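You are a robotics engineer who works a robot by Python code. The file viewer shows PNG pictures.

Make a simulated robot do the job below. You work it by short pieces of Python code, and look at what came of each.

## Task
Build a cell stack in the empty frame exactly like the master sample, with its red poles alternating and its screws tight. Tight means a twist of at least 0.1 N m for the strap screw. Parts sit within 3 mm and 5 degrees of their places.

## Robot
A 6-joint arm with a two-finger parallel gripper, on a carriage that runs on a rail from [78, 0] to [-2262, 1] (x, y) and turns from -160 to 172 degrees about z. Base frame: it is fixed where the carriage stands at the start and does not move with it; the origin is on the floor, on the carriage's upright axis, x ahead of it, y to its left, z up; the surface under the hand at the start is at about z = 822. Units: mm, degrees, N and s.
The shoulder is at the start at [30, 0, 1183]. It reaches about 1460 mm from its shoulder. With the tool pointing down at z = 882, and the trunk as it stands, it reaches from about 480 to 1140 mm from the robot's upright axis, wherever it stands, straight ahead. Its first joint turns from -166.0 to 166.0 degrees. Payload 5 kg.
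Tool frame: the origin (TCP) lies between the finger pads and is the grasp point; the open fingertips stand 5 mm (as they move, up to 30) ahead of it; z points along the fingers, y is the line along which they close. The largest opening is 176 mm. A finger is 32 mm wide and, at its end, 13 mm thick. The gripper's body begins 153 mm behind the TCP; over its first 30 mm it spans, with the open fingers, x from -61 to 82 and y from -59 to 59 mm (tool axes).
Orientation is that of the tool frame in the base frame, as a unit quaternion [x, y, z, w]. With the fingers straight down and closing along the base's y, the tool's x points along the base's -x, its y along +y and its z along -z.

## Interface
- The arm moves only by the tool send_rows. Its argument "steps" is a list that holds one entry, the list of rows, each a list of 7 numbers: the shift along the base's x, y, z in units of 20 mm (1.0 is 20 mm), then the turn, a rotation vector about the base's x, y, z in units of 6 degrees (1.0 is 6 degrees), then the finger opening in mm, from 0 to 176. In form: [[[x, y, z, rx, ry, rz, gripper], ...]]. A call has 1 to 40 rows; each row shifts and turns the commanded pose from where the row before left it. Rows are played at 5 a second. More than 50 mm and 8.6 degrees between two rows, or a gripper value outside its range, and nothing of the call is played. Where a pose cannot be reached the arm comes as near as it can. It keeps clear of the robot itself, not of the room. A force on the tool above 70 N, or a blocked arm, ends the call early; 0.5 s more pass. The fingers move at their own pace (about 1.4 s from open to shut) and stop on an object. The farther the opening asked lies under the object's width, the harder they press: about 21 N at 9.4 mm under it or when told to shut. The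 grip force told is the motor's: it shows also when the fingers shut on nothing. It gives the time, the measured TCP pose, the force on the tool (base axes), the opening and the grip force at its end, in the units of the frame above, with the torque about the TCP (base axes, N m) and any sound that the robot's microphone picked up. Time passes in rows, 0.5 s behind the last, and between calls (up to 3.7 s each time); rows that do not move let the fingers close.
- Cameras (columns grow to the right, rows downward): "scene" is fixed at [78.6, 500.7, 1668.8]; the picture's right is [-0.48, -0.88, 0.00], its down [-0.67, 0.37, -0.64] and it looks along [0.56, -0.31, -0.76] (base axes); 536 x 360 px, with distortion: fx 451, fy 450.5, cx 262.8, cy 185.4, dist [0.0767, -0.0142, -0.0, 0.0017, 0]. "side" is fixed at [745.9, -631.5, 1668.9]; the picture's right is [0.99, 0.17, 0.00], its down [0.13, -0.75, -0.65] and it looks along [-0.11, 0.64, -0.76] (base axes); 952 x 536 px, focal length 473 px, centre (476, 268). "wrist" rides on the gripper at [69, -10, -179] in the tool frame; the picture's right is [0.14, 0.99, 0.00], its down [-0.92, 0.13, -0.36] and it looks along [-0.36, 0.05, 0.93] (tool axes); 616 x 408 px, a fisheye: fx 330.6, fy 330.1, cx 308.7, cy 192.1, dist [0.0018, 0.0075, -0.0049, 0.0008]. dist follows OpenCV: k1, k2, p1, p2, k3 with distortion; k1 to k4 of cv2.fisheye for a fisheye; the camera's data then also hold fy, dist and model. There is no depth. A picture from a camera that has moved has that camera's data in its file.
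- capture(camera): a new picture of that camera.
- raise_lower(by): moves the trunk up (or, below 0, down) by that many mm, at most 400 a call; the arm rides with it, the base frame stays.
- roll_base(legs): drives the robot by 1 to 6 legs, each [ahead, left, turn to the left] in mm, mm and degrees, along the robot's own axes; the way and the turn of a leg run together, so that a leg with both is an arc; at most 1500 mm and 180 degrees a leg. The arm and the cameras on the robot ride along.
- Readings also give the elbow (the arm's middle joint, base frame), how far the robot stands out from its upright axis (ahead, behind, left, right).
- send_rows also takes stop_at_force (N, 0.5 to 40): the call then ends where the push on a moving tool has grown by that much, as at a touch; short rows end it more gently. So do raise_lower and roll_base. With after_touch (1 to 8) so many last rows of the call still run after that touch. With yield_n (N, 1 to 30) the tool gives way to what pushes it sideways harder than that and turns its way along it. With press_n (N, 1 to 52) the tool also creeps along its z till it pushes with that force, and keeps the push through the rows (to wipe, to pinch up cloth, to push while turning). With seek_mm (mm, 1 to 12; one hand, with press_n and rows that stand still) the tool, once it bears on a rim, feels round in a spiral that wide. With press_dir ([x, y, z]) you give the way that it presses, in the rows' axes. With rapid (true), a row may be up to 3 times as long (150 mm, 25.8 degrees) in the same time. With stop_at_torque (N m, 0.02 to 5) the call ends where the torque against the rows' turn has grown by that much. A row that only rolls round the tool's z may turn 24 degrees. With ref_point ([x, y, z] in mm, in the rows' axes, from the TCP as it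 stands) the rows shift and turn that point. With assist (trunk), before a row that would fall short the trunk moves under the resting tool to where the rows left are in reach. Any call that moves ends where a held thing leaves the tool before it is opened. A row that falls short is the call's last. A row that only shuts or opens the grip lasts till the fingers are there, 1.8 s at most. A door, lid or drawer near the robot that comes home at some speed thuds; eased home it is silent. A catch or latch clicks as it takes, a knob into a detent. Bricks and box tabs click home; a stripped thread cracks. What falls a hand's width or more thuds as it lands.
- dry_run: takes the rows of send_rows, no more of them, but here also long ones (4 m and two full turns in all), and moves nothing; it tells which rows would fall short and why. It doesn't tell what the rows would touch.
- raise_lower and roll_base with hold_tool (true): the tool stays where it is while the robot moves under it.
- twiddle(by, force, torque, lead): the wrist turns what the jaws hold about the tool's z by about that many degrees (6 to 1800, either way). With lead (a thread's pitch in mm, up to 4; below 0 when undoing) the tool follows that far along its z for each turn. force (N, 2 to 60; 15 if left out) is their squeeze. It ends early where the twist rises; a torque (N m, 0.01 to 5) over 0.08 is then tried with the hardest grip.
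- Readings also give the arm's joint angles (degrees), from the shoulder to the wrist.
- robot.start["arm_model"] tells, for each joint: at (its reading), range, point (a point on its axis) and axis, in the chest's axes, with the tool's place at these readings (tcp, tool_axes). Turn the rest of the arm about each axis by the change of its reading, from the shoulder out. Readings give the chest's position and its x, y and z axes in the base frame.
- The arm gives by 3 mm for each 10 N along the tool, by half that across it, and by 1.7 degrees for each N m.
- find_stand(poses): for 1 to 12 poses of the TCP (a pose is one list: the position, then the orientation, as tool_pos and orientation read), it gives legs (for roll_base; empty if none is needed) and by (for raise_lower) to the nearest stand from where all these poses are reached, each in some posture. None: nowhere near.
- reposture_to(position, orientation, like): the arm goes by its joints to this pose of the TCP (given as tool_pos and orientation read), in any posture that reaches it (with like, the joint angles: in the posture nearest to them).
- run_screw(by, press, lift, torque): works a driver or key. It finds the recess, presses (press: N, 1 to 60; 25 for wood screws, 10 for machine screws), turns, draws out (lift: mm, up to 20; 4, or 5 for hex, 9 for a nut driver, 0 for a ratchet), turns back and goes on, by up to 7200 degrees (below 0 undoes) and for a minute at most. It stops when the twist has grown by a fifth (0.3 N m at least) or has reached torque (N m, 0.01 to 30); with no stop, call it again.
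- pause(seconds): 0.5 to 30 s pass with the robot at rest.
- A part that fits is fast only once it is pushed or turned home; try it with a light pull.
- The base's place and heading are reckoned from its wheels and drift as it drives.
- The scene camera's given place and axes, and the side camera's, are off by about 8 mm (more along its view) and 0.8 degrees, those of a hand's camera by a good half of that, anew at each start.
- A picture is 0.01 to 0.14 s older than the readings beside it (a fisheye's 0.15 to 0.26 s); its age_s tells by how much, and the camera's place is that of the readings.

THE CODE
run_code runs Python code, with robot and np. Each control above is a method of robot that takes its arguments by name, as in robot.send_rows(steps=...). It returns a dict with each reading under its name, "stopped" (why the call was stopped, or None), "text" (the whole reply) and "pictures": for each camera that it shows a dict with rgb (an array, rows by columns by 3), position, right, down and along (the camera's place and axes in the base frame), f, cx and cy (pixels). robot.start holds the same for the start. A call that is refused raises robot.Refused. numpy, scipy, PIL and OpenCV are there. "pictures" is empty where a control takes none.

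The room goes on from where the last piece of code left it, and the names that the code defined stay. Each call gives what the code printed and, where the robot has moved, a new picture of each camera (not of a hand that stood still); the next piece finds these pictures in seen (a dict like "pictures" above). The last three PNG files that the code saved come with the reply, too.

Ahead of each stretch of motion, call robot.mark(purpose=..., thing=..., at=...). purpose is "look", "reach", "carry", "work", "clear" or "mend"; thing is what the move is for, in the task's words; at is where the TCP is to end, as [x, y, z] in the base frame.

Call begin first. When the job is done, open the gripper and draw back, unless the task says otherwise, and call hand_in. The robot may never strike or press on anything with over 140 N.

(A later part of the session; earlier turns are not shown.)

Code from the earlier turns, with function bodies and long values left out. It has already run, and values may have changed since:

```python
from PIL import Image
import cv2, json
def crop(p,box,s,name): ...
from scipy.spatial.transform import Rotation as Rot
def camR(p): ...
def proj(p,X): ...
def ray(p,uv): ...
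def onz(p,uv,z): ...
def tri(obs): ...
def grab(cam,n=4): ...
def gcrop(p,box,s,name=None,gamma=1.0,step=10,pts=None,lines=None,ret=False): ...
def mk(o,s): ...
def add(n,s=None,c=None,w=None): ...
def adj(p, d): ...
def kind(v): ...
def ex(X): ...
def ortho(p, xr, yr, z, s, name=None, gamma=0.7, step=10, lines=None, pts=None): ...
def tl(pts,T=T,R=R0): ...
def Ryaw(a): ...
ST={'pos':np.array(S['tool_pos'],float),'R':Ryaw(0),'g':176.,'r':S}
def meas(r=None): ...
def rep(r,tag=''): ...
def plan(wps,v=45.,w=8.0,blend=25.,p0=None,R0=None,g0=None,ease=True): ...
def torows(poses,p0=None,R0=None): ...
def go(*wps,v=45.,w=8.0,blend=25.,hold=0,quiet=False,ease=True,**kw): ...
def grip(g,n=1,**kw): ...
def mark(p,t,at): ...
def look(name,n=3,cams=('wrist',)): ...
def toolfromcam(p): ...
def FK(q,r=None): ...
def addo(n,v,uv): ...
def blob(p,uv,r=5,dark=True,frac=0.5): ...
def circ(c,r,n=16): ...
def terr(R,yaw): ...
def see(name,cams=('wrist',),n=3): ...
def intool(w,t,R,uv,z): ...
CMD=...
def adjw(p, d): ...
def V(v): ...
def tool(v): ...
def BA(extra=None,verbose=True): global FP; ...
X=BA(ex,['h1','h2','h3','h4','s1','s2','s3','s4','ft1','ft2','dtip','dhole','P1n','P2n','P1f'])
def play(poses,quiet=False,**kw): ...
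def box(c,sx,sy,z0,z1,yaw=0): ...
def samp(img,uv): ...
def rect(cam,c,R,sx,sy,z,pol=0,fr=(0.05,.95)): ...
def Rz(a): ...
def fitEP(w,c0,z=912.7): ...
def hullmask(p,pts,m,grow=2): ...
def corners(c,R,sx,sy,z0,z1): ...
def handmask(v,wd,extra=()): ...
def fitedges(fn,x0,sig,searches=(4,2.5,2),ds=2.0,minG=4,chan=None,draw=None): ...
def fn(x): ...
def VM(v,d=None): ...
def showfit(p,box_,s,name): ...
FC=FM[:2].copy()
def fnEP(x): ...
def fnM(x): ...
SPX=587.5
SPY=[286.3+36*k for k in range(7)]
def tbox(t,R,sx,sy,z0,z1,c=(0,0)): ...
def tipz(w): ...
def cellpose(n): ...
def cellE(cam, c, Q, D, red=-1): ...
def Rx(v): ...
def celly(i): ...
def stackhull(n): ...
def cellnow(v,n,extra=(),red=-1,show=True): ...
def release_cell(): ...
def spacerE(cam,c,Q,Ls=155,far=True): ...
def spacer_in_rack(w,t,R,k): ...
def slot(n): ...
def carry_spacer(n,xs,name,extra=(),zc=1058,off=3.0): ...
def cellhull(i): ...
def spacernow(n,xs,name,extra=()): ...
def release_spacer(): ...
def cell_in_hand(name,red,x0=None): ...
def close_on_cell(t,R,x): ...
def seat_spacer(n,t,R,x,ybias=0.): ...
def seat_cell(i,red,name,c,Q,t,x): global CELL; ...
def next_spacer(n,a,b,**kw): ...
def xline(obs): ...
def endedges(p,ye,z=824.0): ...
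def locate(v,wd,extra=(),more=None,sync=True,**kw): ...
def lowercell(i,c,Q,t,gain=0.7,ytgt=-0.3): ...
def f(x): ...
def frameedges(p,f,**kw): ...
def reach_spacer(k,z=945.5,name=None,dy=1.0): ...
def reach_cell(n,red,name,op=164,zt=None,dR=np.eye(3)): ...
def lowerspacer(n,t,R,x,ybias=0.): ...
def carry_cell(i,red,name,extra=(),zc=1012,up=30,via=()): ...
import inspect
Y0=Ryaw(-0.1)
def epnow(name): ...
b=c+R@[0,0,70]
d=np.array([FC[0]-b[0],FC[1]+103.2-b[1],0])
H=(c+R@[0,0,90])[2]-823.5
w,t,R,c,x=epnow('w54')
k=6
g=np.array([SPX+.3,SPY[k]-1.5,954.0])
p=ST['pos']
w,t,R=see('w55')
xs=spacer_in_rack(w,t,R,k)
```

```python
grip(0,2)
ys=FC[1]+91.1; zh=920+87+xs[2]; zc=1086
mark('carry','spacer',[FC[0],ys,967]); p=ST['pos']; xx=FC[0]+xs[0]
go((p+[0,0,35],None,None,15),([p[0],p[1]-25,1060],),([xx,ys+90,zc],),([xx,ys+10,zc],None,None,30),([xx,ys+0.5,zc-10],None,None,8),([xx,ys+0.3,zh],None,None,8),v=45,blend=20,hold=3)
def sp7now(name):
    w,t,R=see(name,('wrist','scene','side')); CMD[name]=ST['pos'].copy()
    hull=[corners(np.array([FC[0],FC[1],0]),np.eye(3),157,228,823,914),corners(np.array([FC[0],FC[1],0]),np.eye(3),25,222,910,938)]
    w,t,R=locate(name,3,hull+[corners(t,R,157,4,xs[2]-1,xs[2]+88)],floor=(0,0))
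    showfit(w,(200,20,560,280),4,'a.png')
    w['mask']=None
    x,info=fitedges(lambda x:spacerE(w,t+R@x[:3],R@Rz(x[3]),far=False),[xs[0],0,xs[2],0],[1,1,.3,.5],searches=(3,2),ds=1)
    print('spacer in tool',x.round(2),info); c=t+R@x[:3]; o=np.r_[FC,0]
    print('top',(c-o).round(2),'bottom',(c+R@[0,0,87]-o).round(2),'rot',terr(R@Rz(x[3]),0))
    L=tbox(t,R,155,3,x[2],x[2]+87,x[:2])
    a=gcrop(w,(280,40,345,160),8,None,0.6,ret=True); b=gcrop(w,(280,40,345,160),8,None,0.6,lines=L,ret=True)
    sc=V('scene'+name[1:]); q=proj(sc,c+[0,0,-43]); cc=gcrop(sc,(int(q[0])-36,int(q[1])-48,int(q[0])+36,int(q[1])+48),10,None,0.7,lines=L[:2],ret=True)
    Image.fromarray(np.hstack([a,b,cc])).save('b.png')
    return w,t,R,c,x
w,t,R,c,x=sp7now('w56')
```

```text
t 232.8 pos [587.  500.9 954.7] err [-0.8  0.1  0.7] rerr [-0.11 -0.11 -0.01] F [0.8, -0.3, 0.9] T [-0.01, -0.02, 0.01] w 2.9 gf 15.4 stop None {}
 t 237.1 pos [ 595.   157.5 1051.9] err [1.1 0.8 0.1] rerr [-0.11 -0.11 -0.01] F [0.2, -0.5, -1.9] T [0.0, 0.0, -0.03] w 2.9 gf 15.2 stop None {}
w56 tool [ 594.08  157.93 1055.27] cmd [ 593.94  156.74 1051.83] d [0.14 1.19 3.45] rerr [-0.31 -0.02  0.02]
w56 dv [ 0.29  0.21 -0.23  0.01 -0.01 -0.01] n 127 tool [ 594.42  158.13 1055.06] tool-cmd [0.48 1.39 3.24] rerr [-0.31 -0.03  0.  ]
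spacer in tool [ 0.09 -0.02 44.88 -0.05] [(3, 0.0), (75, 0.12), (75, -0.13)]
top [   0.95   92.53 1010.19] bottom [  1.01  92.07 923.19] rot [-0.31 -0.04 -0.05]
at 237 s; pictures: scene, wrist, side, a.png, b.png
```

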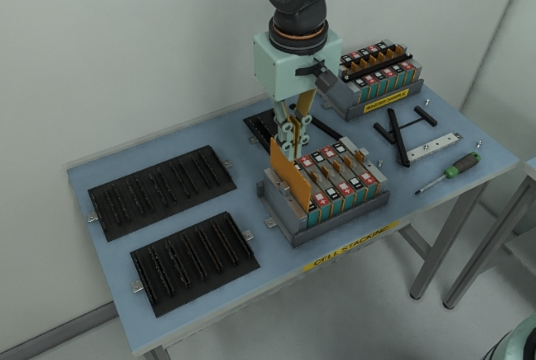

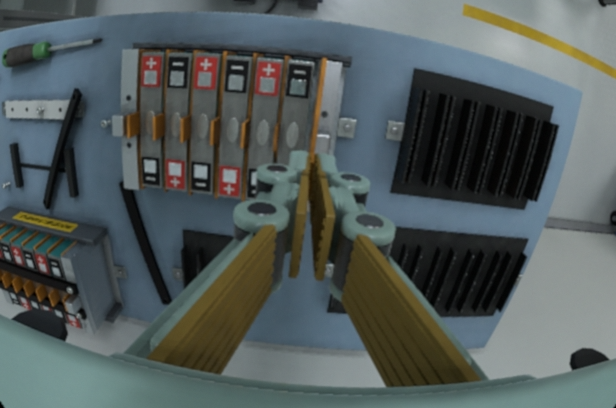

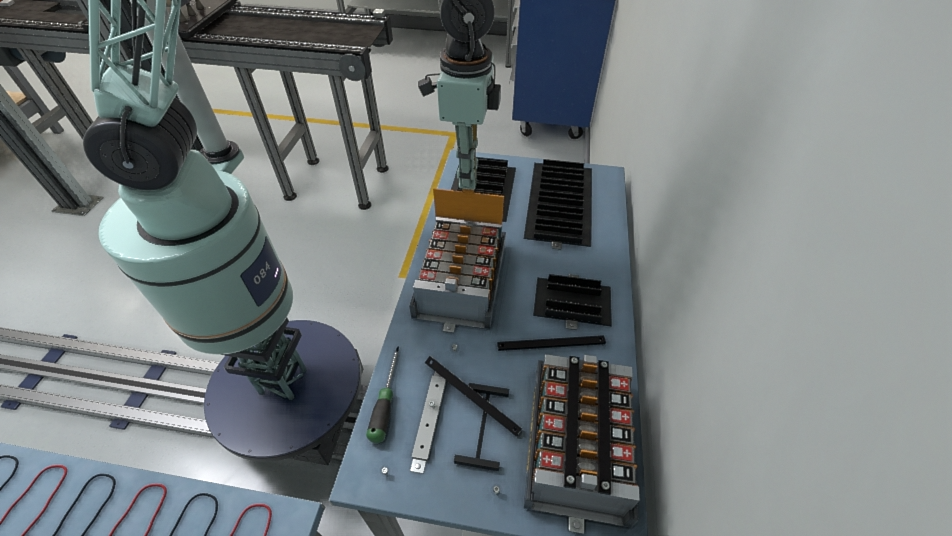

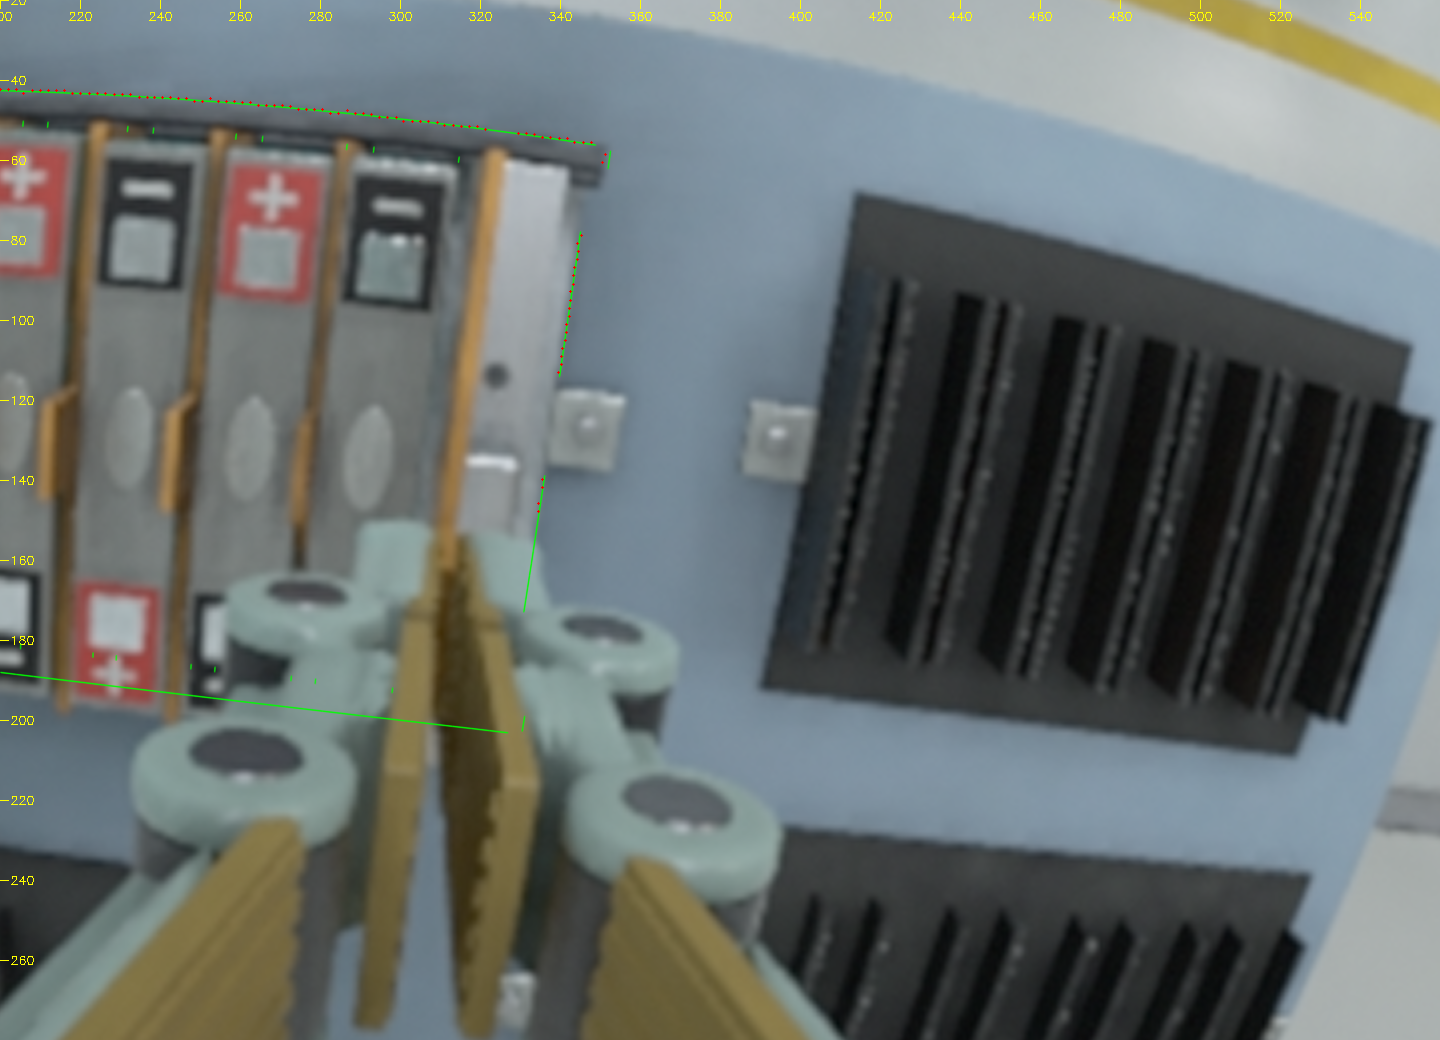

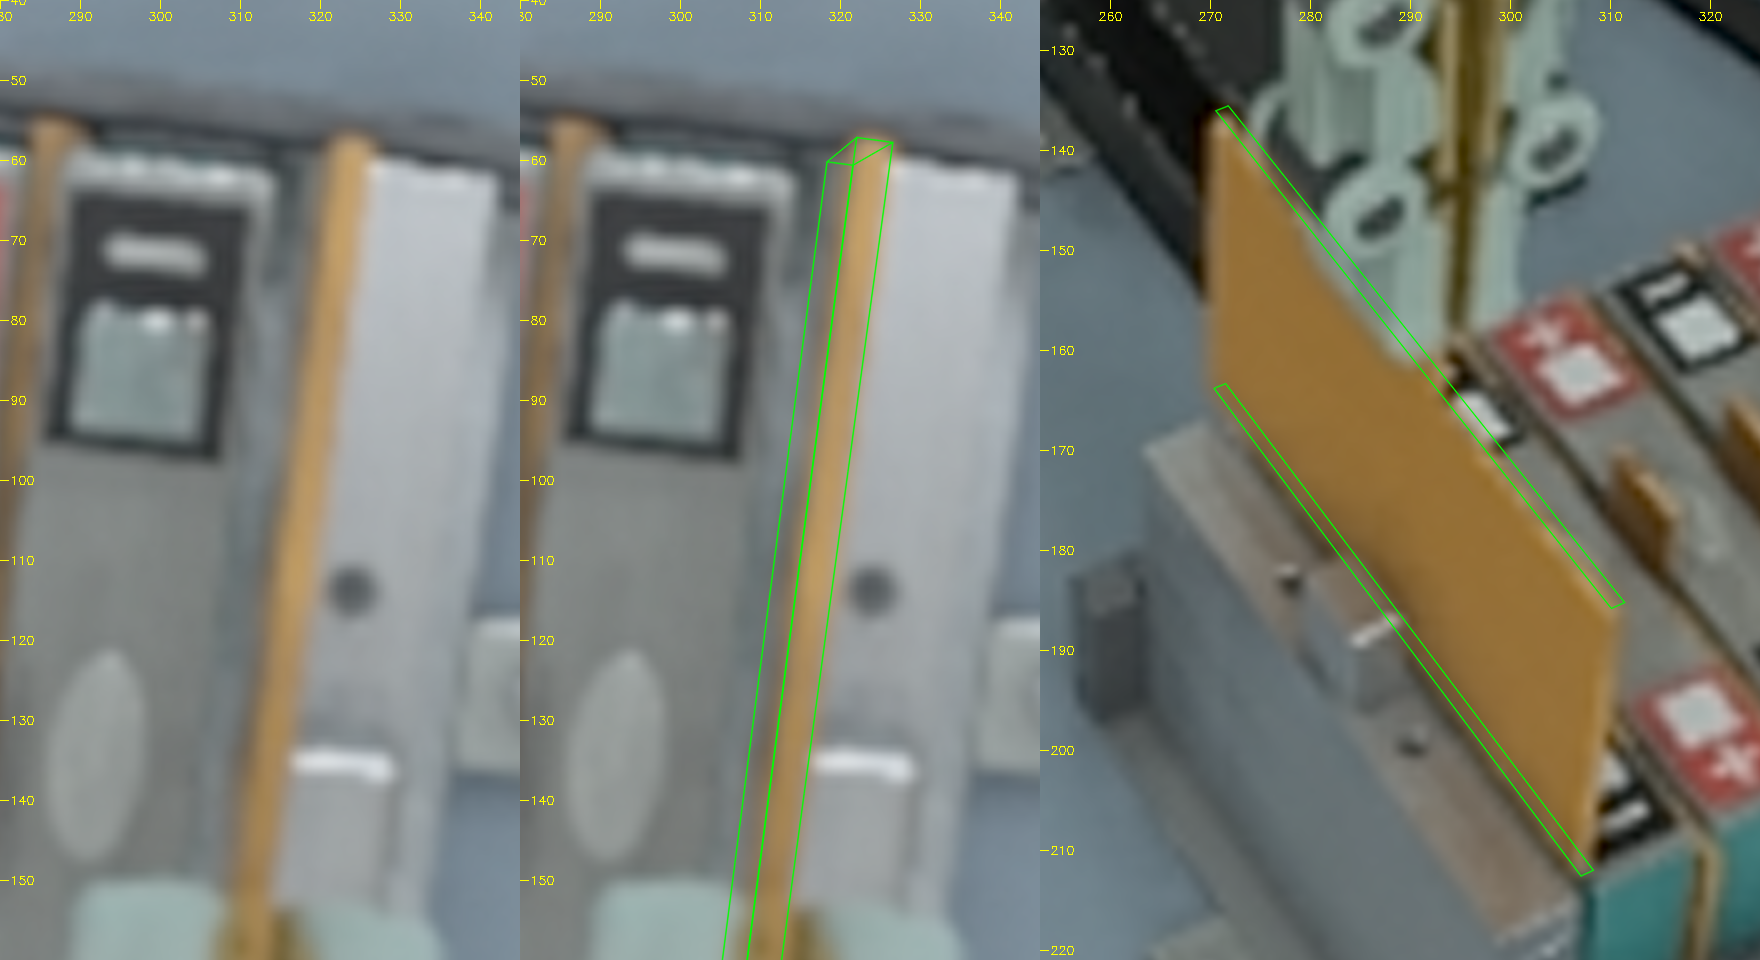

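```python
o=np.r_[FC,0]
w2,t2,R2=see('w56b')
def prof(w,z,xr,yr,chan=None):
    ys_=np.arange(yr[0],yr[1],0.25); xs_=np.arange(xr[0],xr[1],1.0)
    P_=np.array([[FC[0]+a,FC[1]+b,z] for b in ys_ for a in xs_]); q=proj(w,P_)
    img=w.get('fl',w['rgb']).astype(np.float32)
    return ys_,np.stack([samp(img[:,:,k],q).reshape(len(ys_),-1).mean(1) for k in range(3)],-1)
for xr in ((-70,-48),(-40,-31)):
    yy,pr=prof(w,913.3,xr,(58,120))
    print(xr); print(' '.join('%.1f:%d,%d,%d'%(a,*b) for a,b in zip(yy[::2],pr[::2])))
print(onz(w,blob(w,(324,114)),913.5) if False else '')
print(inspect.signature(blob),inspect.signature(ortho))
```

```text
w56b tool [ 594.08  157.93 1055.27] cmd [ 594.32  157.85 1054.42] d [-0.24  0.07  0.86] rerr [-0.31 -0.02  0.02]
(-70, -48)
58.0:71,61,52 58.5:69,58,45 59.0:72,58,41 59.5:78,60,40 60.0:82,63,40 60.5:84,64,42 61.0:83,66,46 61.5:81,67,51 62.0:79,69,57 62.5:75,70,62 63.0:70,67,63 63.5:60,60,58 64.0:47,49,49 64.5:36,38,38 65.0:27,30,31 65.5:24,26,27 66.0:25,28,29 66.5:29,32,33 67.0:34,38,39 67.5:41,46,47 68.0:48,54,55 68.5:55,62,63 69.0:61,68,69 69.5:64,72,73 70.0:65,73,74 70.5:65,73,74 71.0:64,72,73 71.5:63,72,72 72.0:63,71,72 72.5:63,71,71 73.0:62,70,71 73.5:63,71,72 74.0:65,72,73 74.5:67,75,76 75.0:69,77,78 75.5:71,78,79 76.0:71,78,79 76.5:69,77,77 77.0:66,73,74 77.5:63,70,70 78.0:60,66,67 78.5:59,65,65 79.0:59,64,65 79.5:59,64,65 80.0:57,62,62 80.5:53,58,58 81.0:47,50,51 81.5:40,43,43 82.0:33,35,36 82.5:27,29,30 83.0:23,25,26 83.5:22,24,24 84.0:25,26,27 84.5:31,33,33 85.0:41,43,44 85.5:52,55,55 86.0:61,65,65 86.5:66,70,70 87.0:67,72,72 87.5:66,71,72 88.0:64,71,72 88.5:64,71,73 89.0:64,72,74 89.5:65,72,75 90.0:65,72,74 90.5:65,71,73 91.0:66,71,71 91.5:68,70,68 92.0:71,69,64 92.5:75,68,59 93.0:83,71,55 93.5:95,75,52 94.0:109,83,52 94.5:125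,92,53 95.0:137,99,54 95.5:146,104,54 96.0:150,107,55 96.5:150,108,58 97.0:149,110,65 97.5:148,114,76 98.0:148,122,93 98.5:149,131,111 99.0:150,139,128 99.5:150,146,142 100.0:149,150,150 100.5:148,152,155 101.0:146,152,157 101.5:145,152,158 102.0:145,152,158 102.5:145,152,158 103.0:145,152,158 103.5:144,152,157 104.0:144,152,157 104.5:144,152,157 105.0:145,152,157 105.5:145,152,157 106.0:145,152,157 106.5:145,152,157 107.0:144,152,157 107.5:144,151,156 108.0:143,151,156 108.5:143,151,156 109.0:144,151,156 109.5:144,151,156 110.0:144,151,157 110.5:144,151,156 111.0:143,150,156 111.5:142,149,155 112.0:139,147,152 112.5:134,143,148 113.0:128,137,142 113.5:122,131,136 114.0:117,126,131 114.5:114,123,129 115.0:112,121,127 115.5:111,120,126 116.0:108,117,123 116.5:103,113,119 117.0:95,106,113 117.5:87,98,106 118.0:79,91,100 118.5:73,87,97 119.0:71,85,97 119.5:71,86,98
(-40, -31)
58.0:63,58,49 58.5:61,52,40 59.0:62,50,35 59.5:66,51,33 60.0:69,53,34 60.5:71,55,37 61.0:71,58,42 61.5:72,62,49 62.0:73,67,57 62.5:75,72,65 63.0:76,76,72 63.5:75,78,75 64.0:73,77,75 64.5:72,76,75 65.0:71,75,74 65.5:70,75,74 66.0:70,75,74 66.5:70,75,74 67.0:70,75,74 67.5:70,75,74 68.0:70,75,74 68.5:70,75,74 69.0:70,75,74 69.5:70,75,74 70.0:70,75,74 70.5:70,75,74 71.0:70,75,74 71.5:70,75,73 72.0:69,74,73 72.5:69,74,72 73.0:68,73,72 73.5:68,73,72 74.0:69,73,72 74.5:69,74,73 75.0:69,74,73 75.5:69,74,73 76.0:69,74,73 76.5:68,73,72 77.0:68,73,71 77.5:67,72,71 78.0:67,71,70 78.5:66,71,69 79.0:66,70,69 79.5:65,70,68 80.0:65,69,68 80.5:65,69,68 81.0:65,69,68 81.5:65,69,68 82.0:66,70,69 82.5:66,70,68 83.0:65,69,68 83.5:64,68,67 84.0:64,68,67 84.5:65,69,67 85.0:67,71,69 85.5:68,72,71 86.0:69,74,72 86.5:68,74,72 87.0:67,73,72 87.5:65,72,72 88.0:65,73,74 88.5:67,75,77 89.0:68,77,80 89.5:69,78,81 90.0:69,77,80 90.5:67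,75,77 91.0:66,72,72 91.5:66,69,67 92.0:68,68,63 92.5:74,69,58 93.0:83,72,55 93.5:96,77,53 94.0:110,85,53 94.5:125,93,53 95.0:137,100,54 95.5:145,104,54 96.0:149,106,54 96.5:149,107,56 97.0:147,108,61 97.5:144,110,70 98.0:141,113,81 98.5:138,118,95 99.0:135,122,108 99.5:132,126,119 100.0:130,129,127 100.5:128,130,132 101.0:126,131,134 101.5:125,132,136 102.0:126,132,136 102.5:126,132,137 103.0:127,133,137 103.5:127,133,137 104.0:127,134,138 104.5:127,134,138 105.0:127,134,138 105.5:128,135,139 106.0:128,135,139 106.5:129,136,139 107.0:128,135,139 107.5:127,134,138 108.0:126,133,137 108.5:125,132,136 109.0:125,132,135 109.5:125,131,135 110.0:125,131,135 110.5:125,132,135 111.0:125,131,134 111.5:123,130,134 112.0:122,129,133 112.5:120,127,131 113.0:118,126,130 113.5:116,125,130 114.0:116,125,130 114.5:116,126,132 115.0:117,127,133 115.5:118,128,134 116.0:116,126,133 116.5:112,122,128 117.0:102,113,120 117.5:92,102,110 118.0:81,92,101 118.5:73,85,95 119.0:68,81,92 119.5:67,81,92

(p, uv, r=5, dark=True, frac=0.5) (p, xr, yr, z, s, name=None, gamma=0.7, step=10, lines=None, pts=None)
at 237 s; pictures: none, as the robot has not moved
```

```python
p=ST['pos']+[-0.9,-1.6,0]
r=go((p+[0,0,-2],None,None,2.0),(p+[0,0,-14],None,None,3),([p[0],p[1]+0.3,1005],None,None,5),([p[0],p[1]+0.5,969],None,None,4),blend=1,ease=False,stop_at_force=4)
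w,t,R,c,x=sp7now('w57')
```

```text
t 242.0 pos [591.9 156.  965.4] err [-1.5 -0.8 -3.6] rerr [-0.11  0.   -0.01] F [-0.4, -0.2, -0.2] T [-0.01, 0.0, 0.0] w 2.9 gf 15.6 stop None {}
w57 tool [593.78 156.89 967.4 ] cmd [593.42 156.75 969.  ] d [ 0.36  0.14 -1.6 ] rerr [-0.37  0.11 -0.04]
w57 dv [-0.    0.24  0.26  0.    0.    0.02] n 135 tool [593.77 157.16 967.67] tool-cmd [ 0.35  0.41 -1.33] rerr [-0.36  0.11 -0.02]
spacer in tool [ 0.53  0.09 44.86 -0.12] [(3, -0.1), (75, 0.06), (75, -0.08)]
top [ -0.25  91.63 922.81] bottom [ -0.42  91.08 835.81] rot [-0.36  0.11  0.  ]
at 242 s; pictures: scene, wrist, side, a.png, b.png
```

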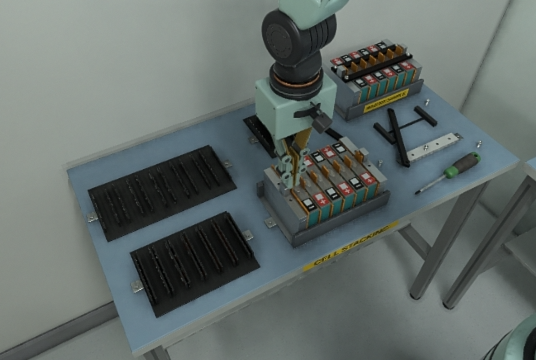

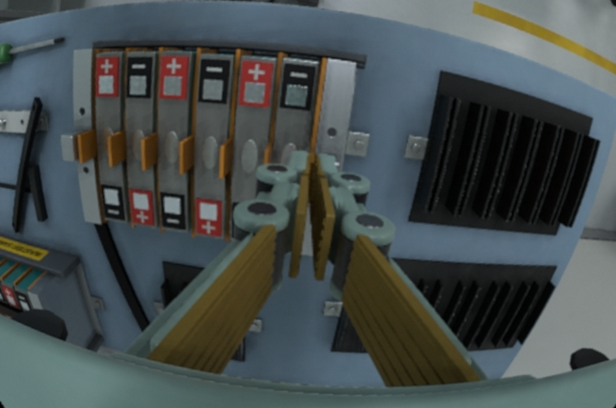

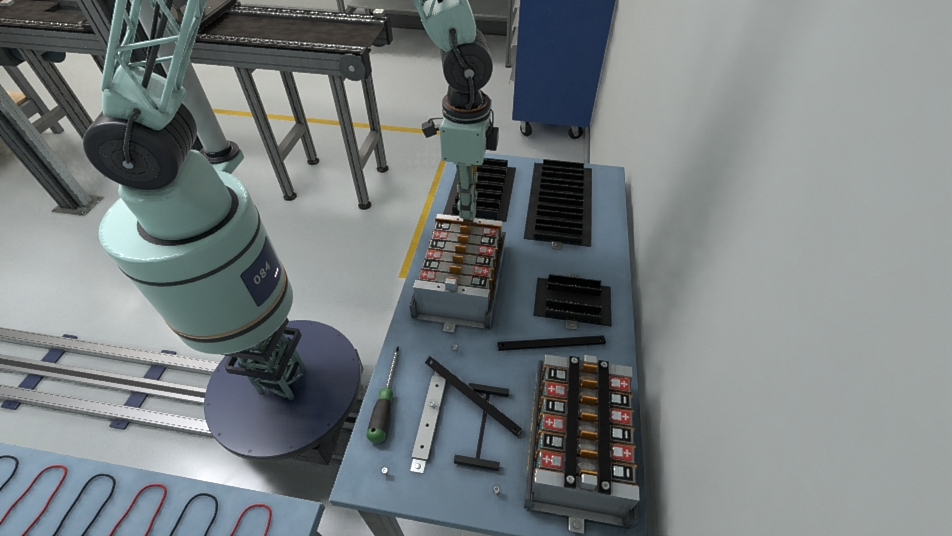

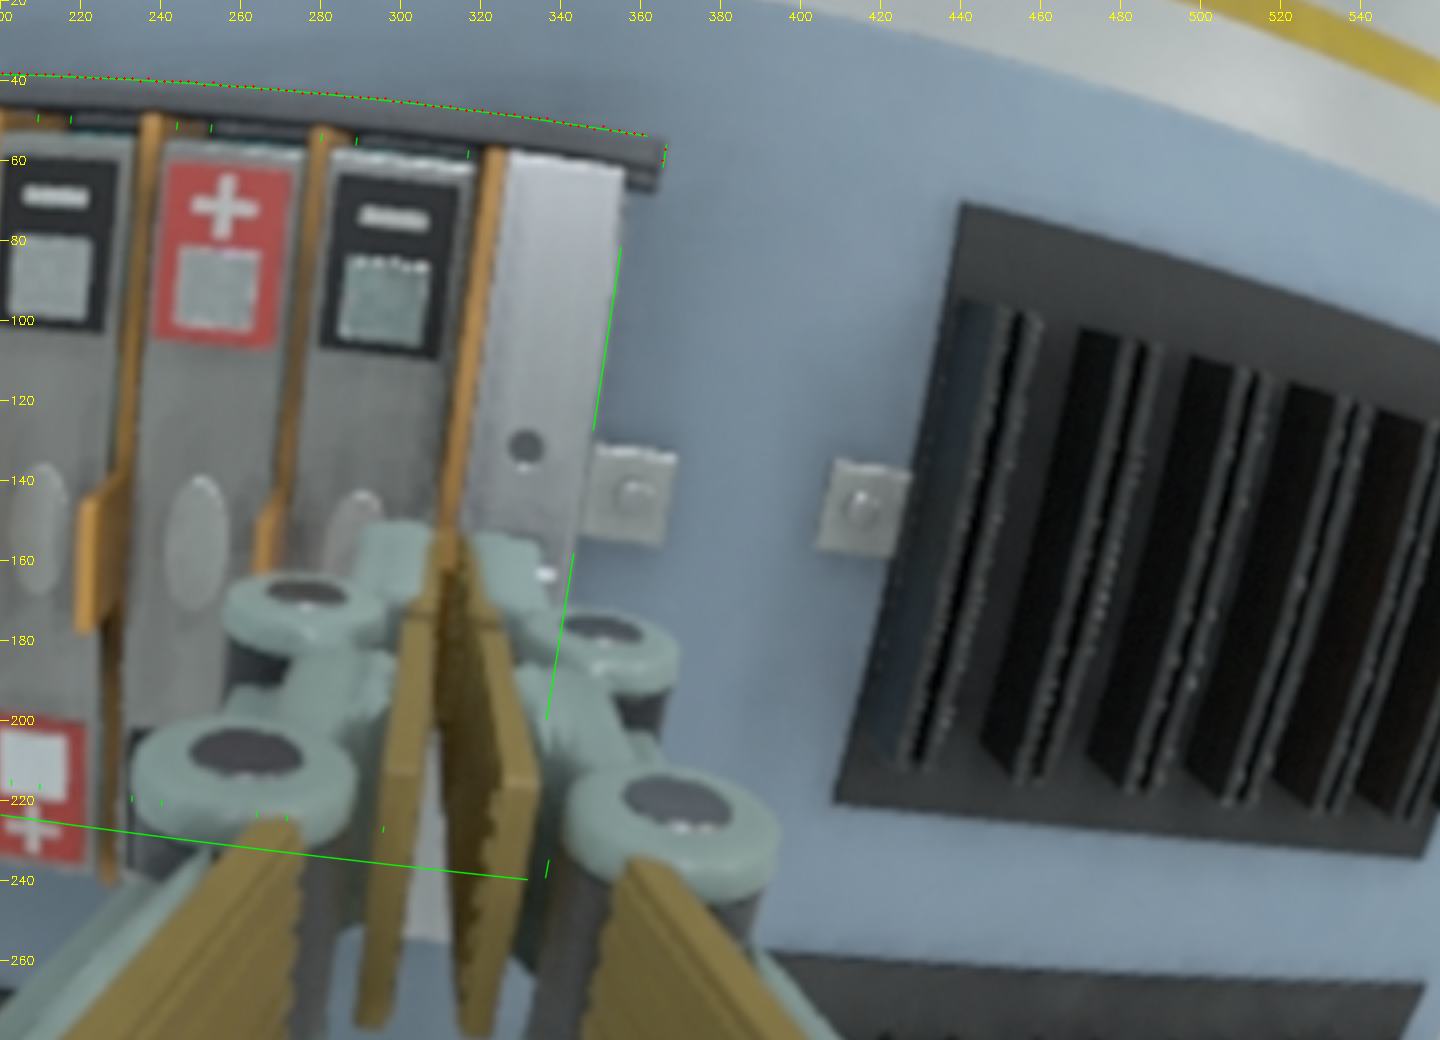

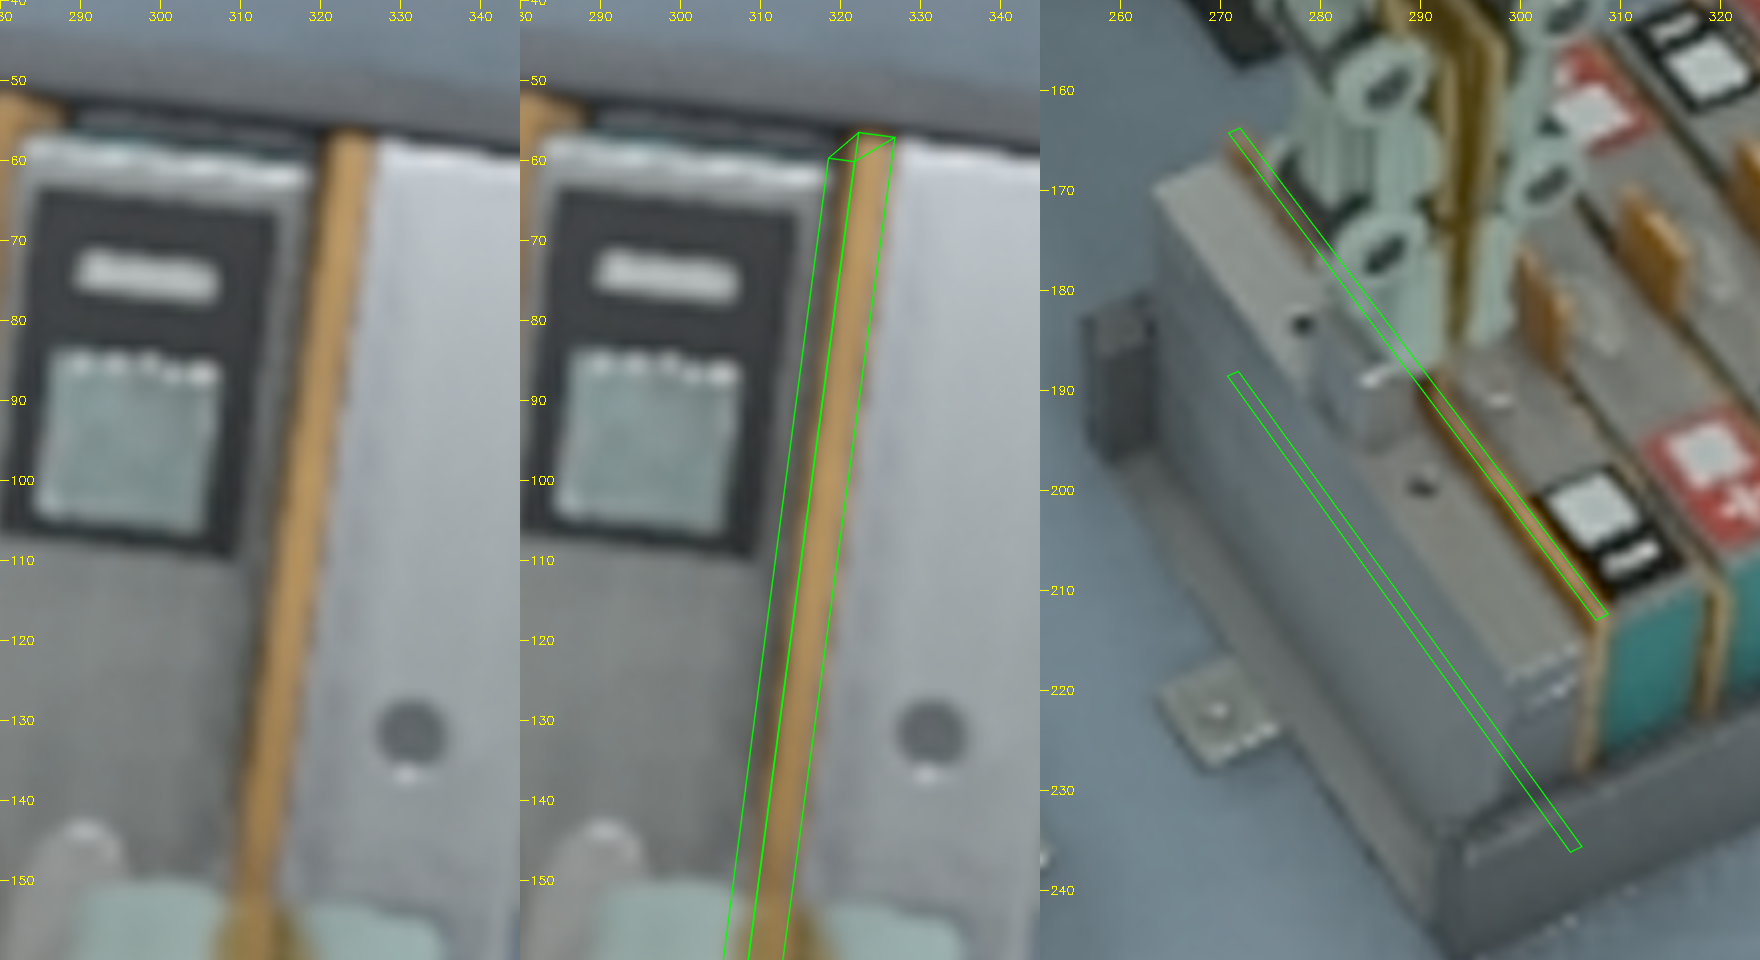

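```python
mark('clear','spacer',ST['pos']+[0,0,30]); grip(10,2)
w,t,R=see('w58',('wrist','scene','side'))
hull=[corners(np.array([FC[0],FC[1],0]),np.eye(3),157,228,823,914),corners(np.array([FC[0],FC[1],0]),np.eye(3),25,222,910,938)]
w,t,R=locate('w58',10,hull,floor=(0,0))
a=gcrop(V('scene58'),(255,135,395,250),8,None,0.7,ret=True,step=20); Image.fromarray(a).save('a.png')
a=gcrop(V('side58'),(400,190,520,335),7,None,0.7,ret=True,step=20); Image.fromarray(a).save('b.png')
w['mask']=None
gcrop(w,(50,30,380,260),4.5,'c.png',0.7,step=20)
```

```text
t 242.7 pos [591.8 155.9 965.4] err [-1.9 -1.2 -2.5] rerr [-0.11 -0.11 -0.01] F [-0.6, 1.0, -0.4] T [0.0, 0.0, -0.02] w 9.9 gf 0.2 stop None {}
w58 tool [593.73 156.84 967.43] cmd [593.7  157.08 967.94] d [ 0.03 -0.24 -0.5 ] rerr [-0.32  0.09 -0.02]
w58 dv [ 0.22 -0.02  0.    0.   -0.01  0.06] n 135 tool [593.97 156.91 967.45] tool-cmd [ 0.27 -0.17 -0.49] rerr [-0.32  0.09  0.04]
at 243 s; pictures: scene, wrist, side, a.png, b.png, c.png
```

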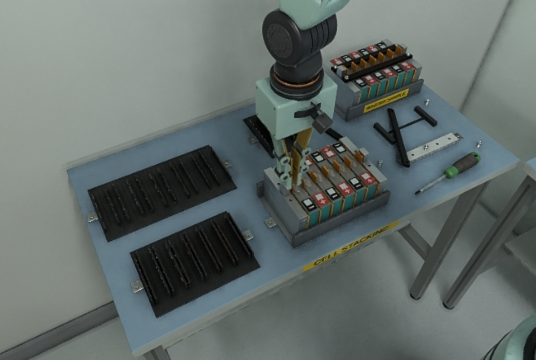

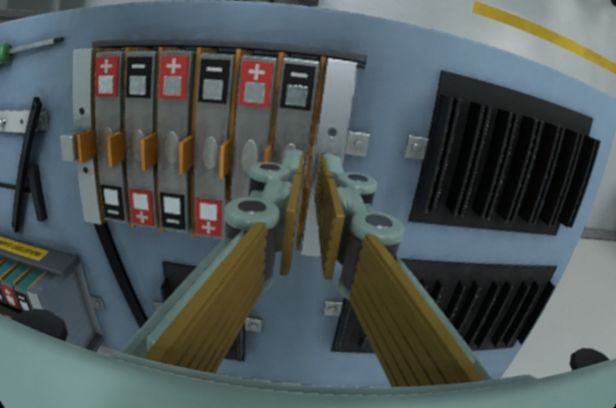

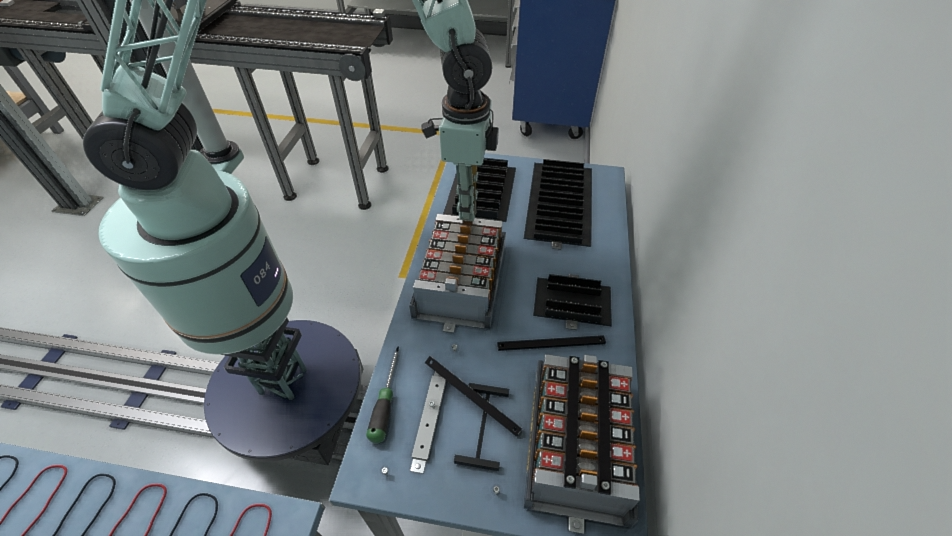

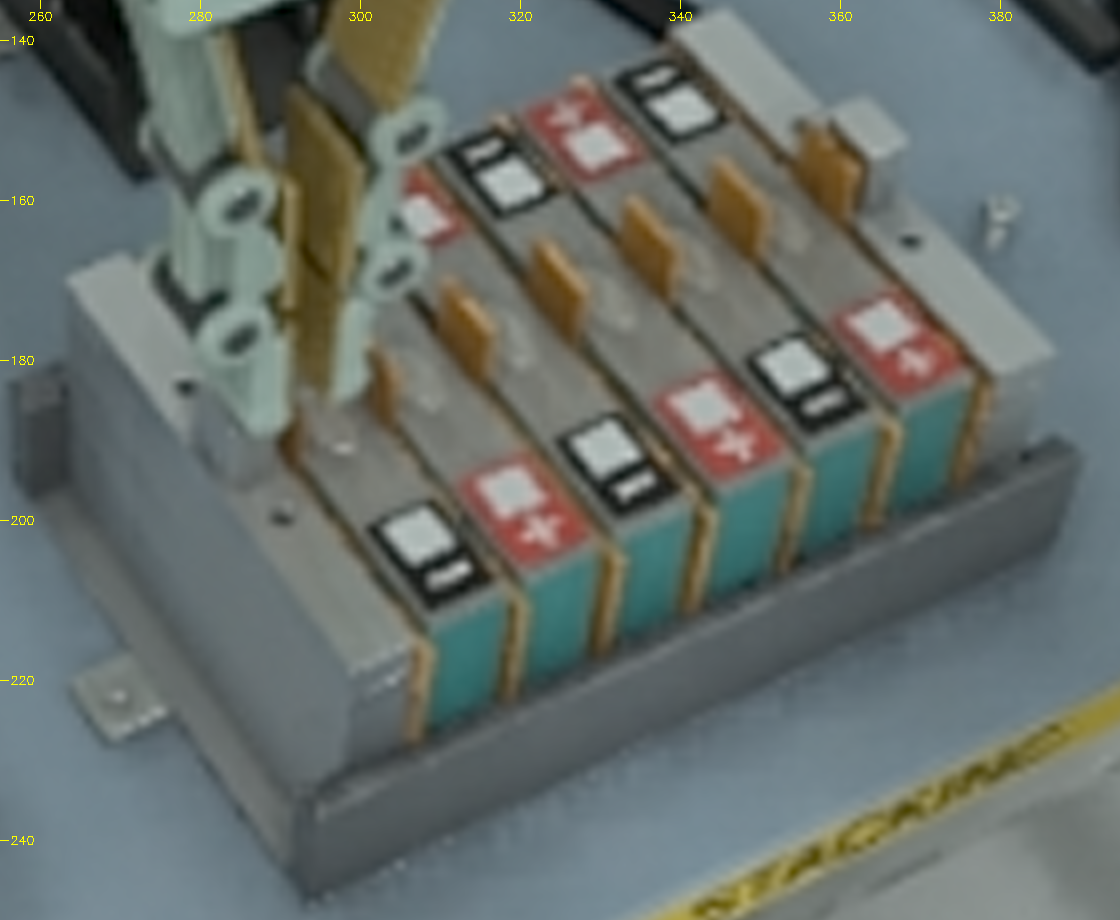

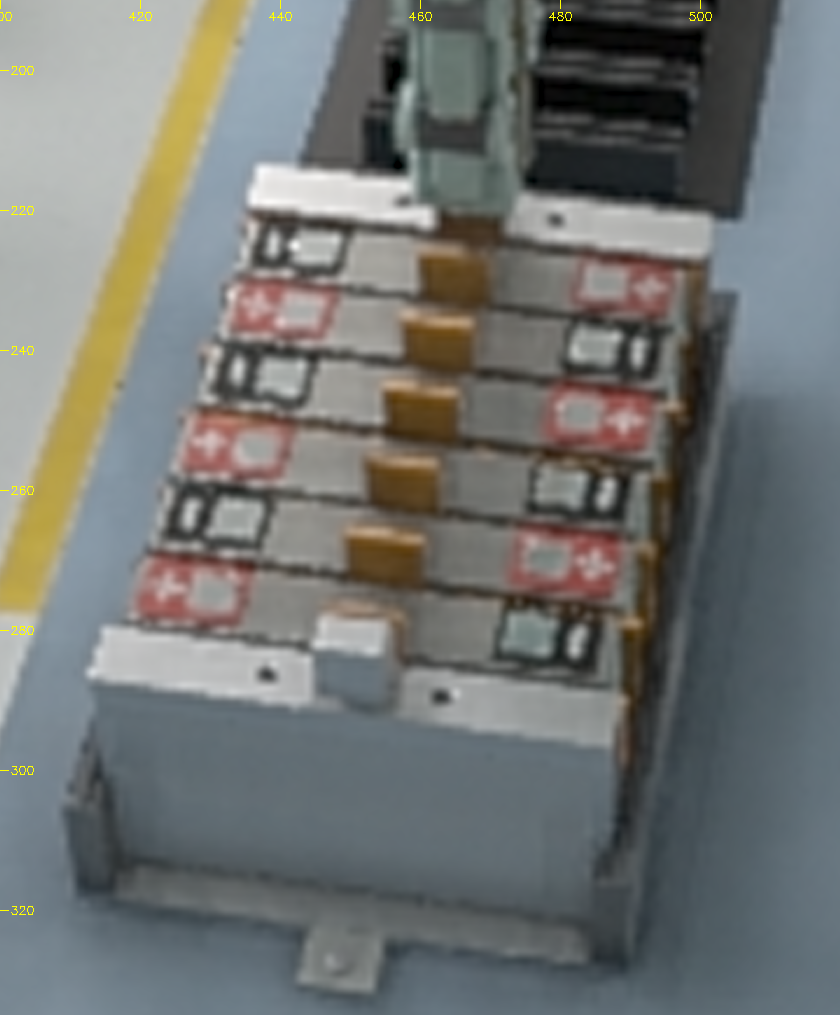

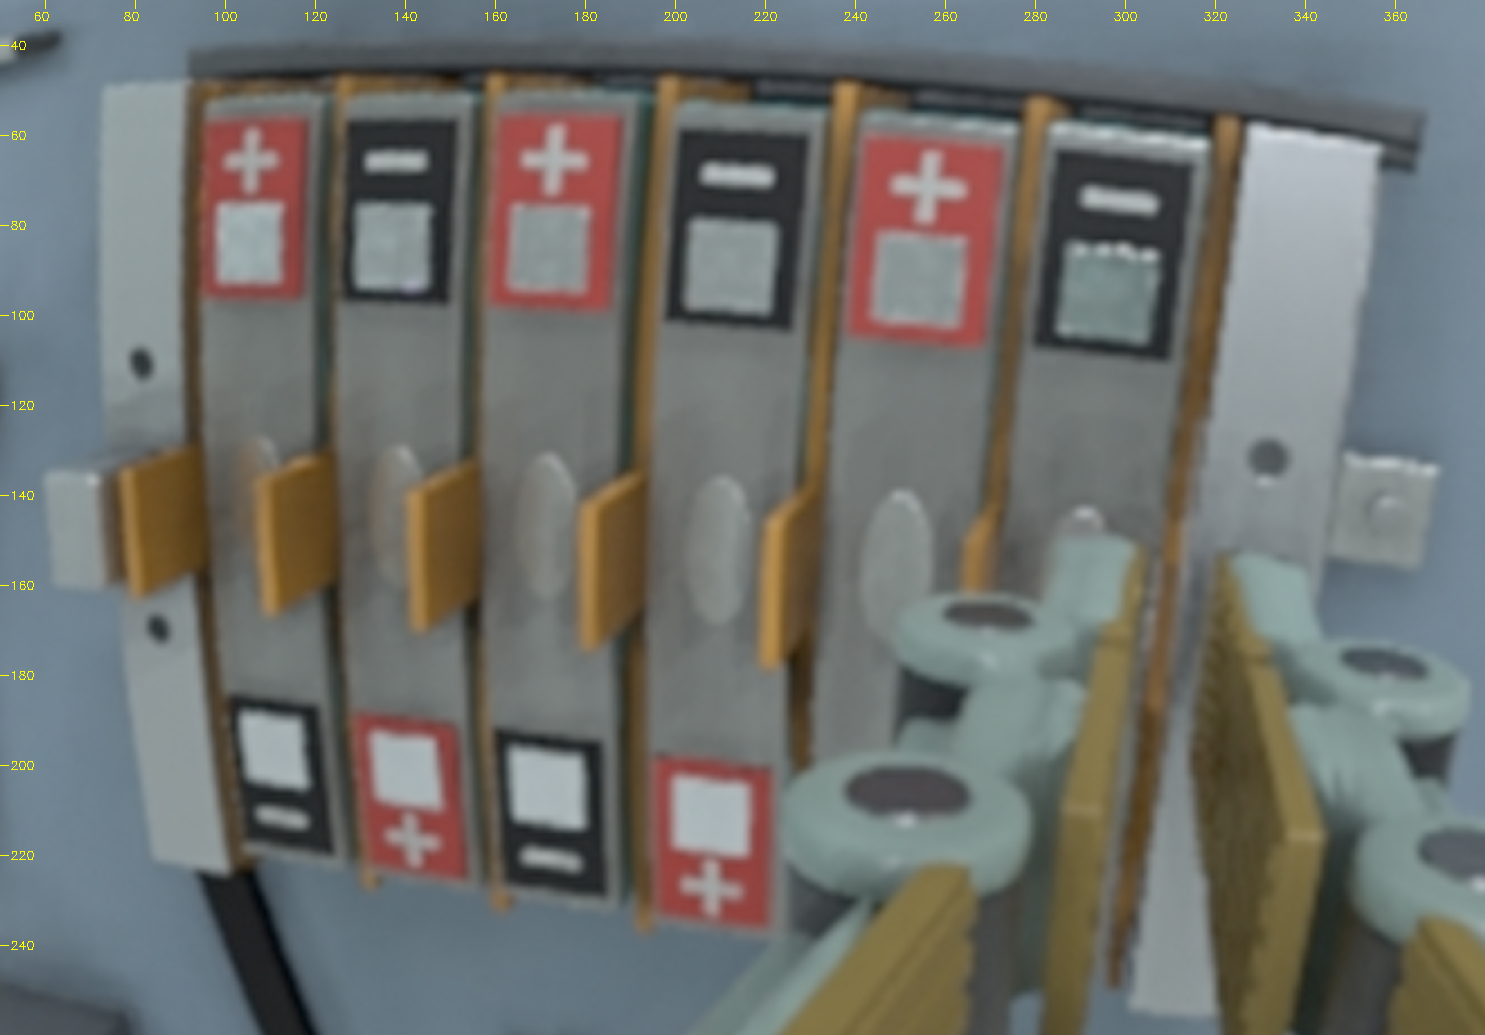

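```python
for n in ['w0','w1','w2','w3','w4','w5','w6','w7','w8','w9','w10']:
    try:
        t_,R_=tool(n); print(n,t_.round(0),Rot.from_matrix(R_).as_euler('xyz',degrees=True).round(0))
    except Exception as e: print(n,e)
gcrop(V('side58'),(350,320,660,536),5,'a.png',0.6,step=20)
ims=[np.clip(255*(V(n)['rgb']/255.)**0.7,0,255).astype(np.uint8) for n in ['w1','w2','w4','w7']]
Image.fromarray(cv2.resize(np.vstack([np.hstack(ims[:2]),np.hstack(ims[2:])]),None,fx=1.5,fy=1.5,interpolation=cv2.INTER_CUBIC)).save('b.png')
gcrop(V('scene58'),(280,30,500,210),7,'c.png',0.6,step=20)
print(list(X.keys()))
```

```text
w0 [ 587.  140. 1130.] [-180.    0. -180.]
w1 [600. -14. 949.] [-180.    0. -180.]
w2 [613. -14. 868.] [-180.    0. -180.]
w3 [610. -12. 867.] [-180.   -0. -180.]
w4 [ 606. -254.  881.] [-180.   -0. -180.]
w5 [ 604. -255.  865.] [-180.   -0. -180.]
w6 [853.   5. 946.] [-180.    0. -180.]
w7 [ 594.  -39. 1001.] [-180.   -0. -180.]
w8 [593. -38. 947.] [-180.    0. -180.]
w9 [589. 286. 955.] [-180.   -0. -180.]
w10 [ 594.  -23. 1006.] [-180.   -0.  180.]
['h1', 'h2', 'h3', 'h4', 'dhole', 'dtip', 'Ao', 'Ar', 'Ak', 'Bo', 'Br', 'Bk', 'Co', 'Cr', 'Ck', 'Do', 'Dk', 'Dr', 'Eo', 'Ek', 'Er', 'Fo', 'Fr', 'Fk', 'P1n', 'P1f', 'P2n', 'rk1', 'rk2', 's2', 's3', 's4', 's1', 'ft1', 'ft2']
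at 243 s; pictures: a.png, b.png, c.png
```

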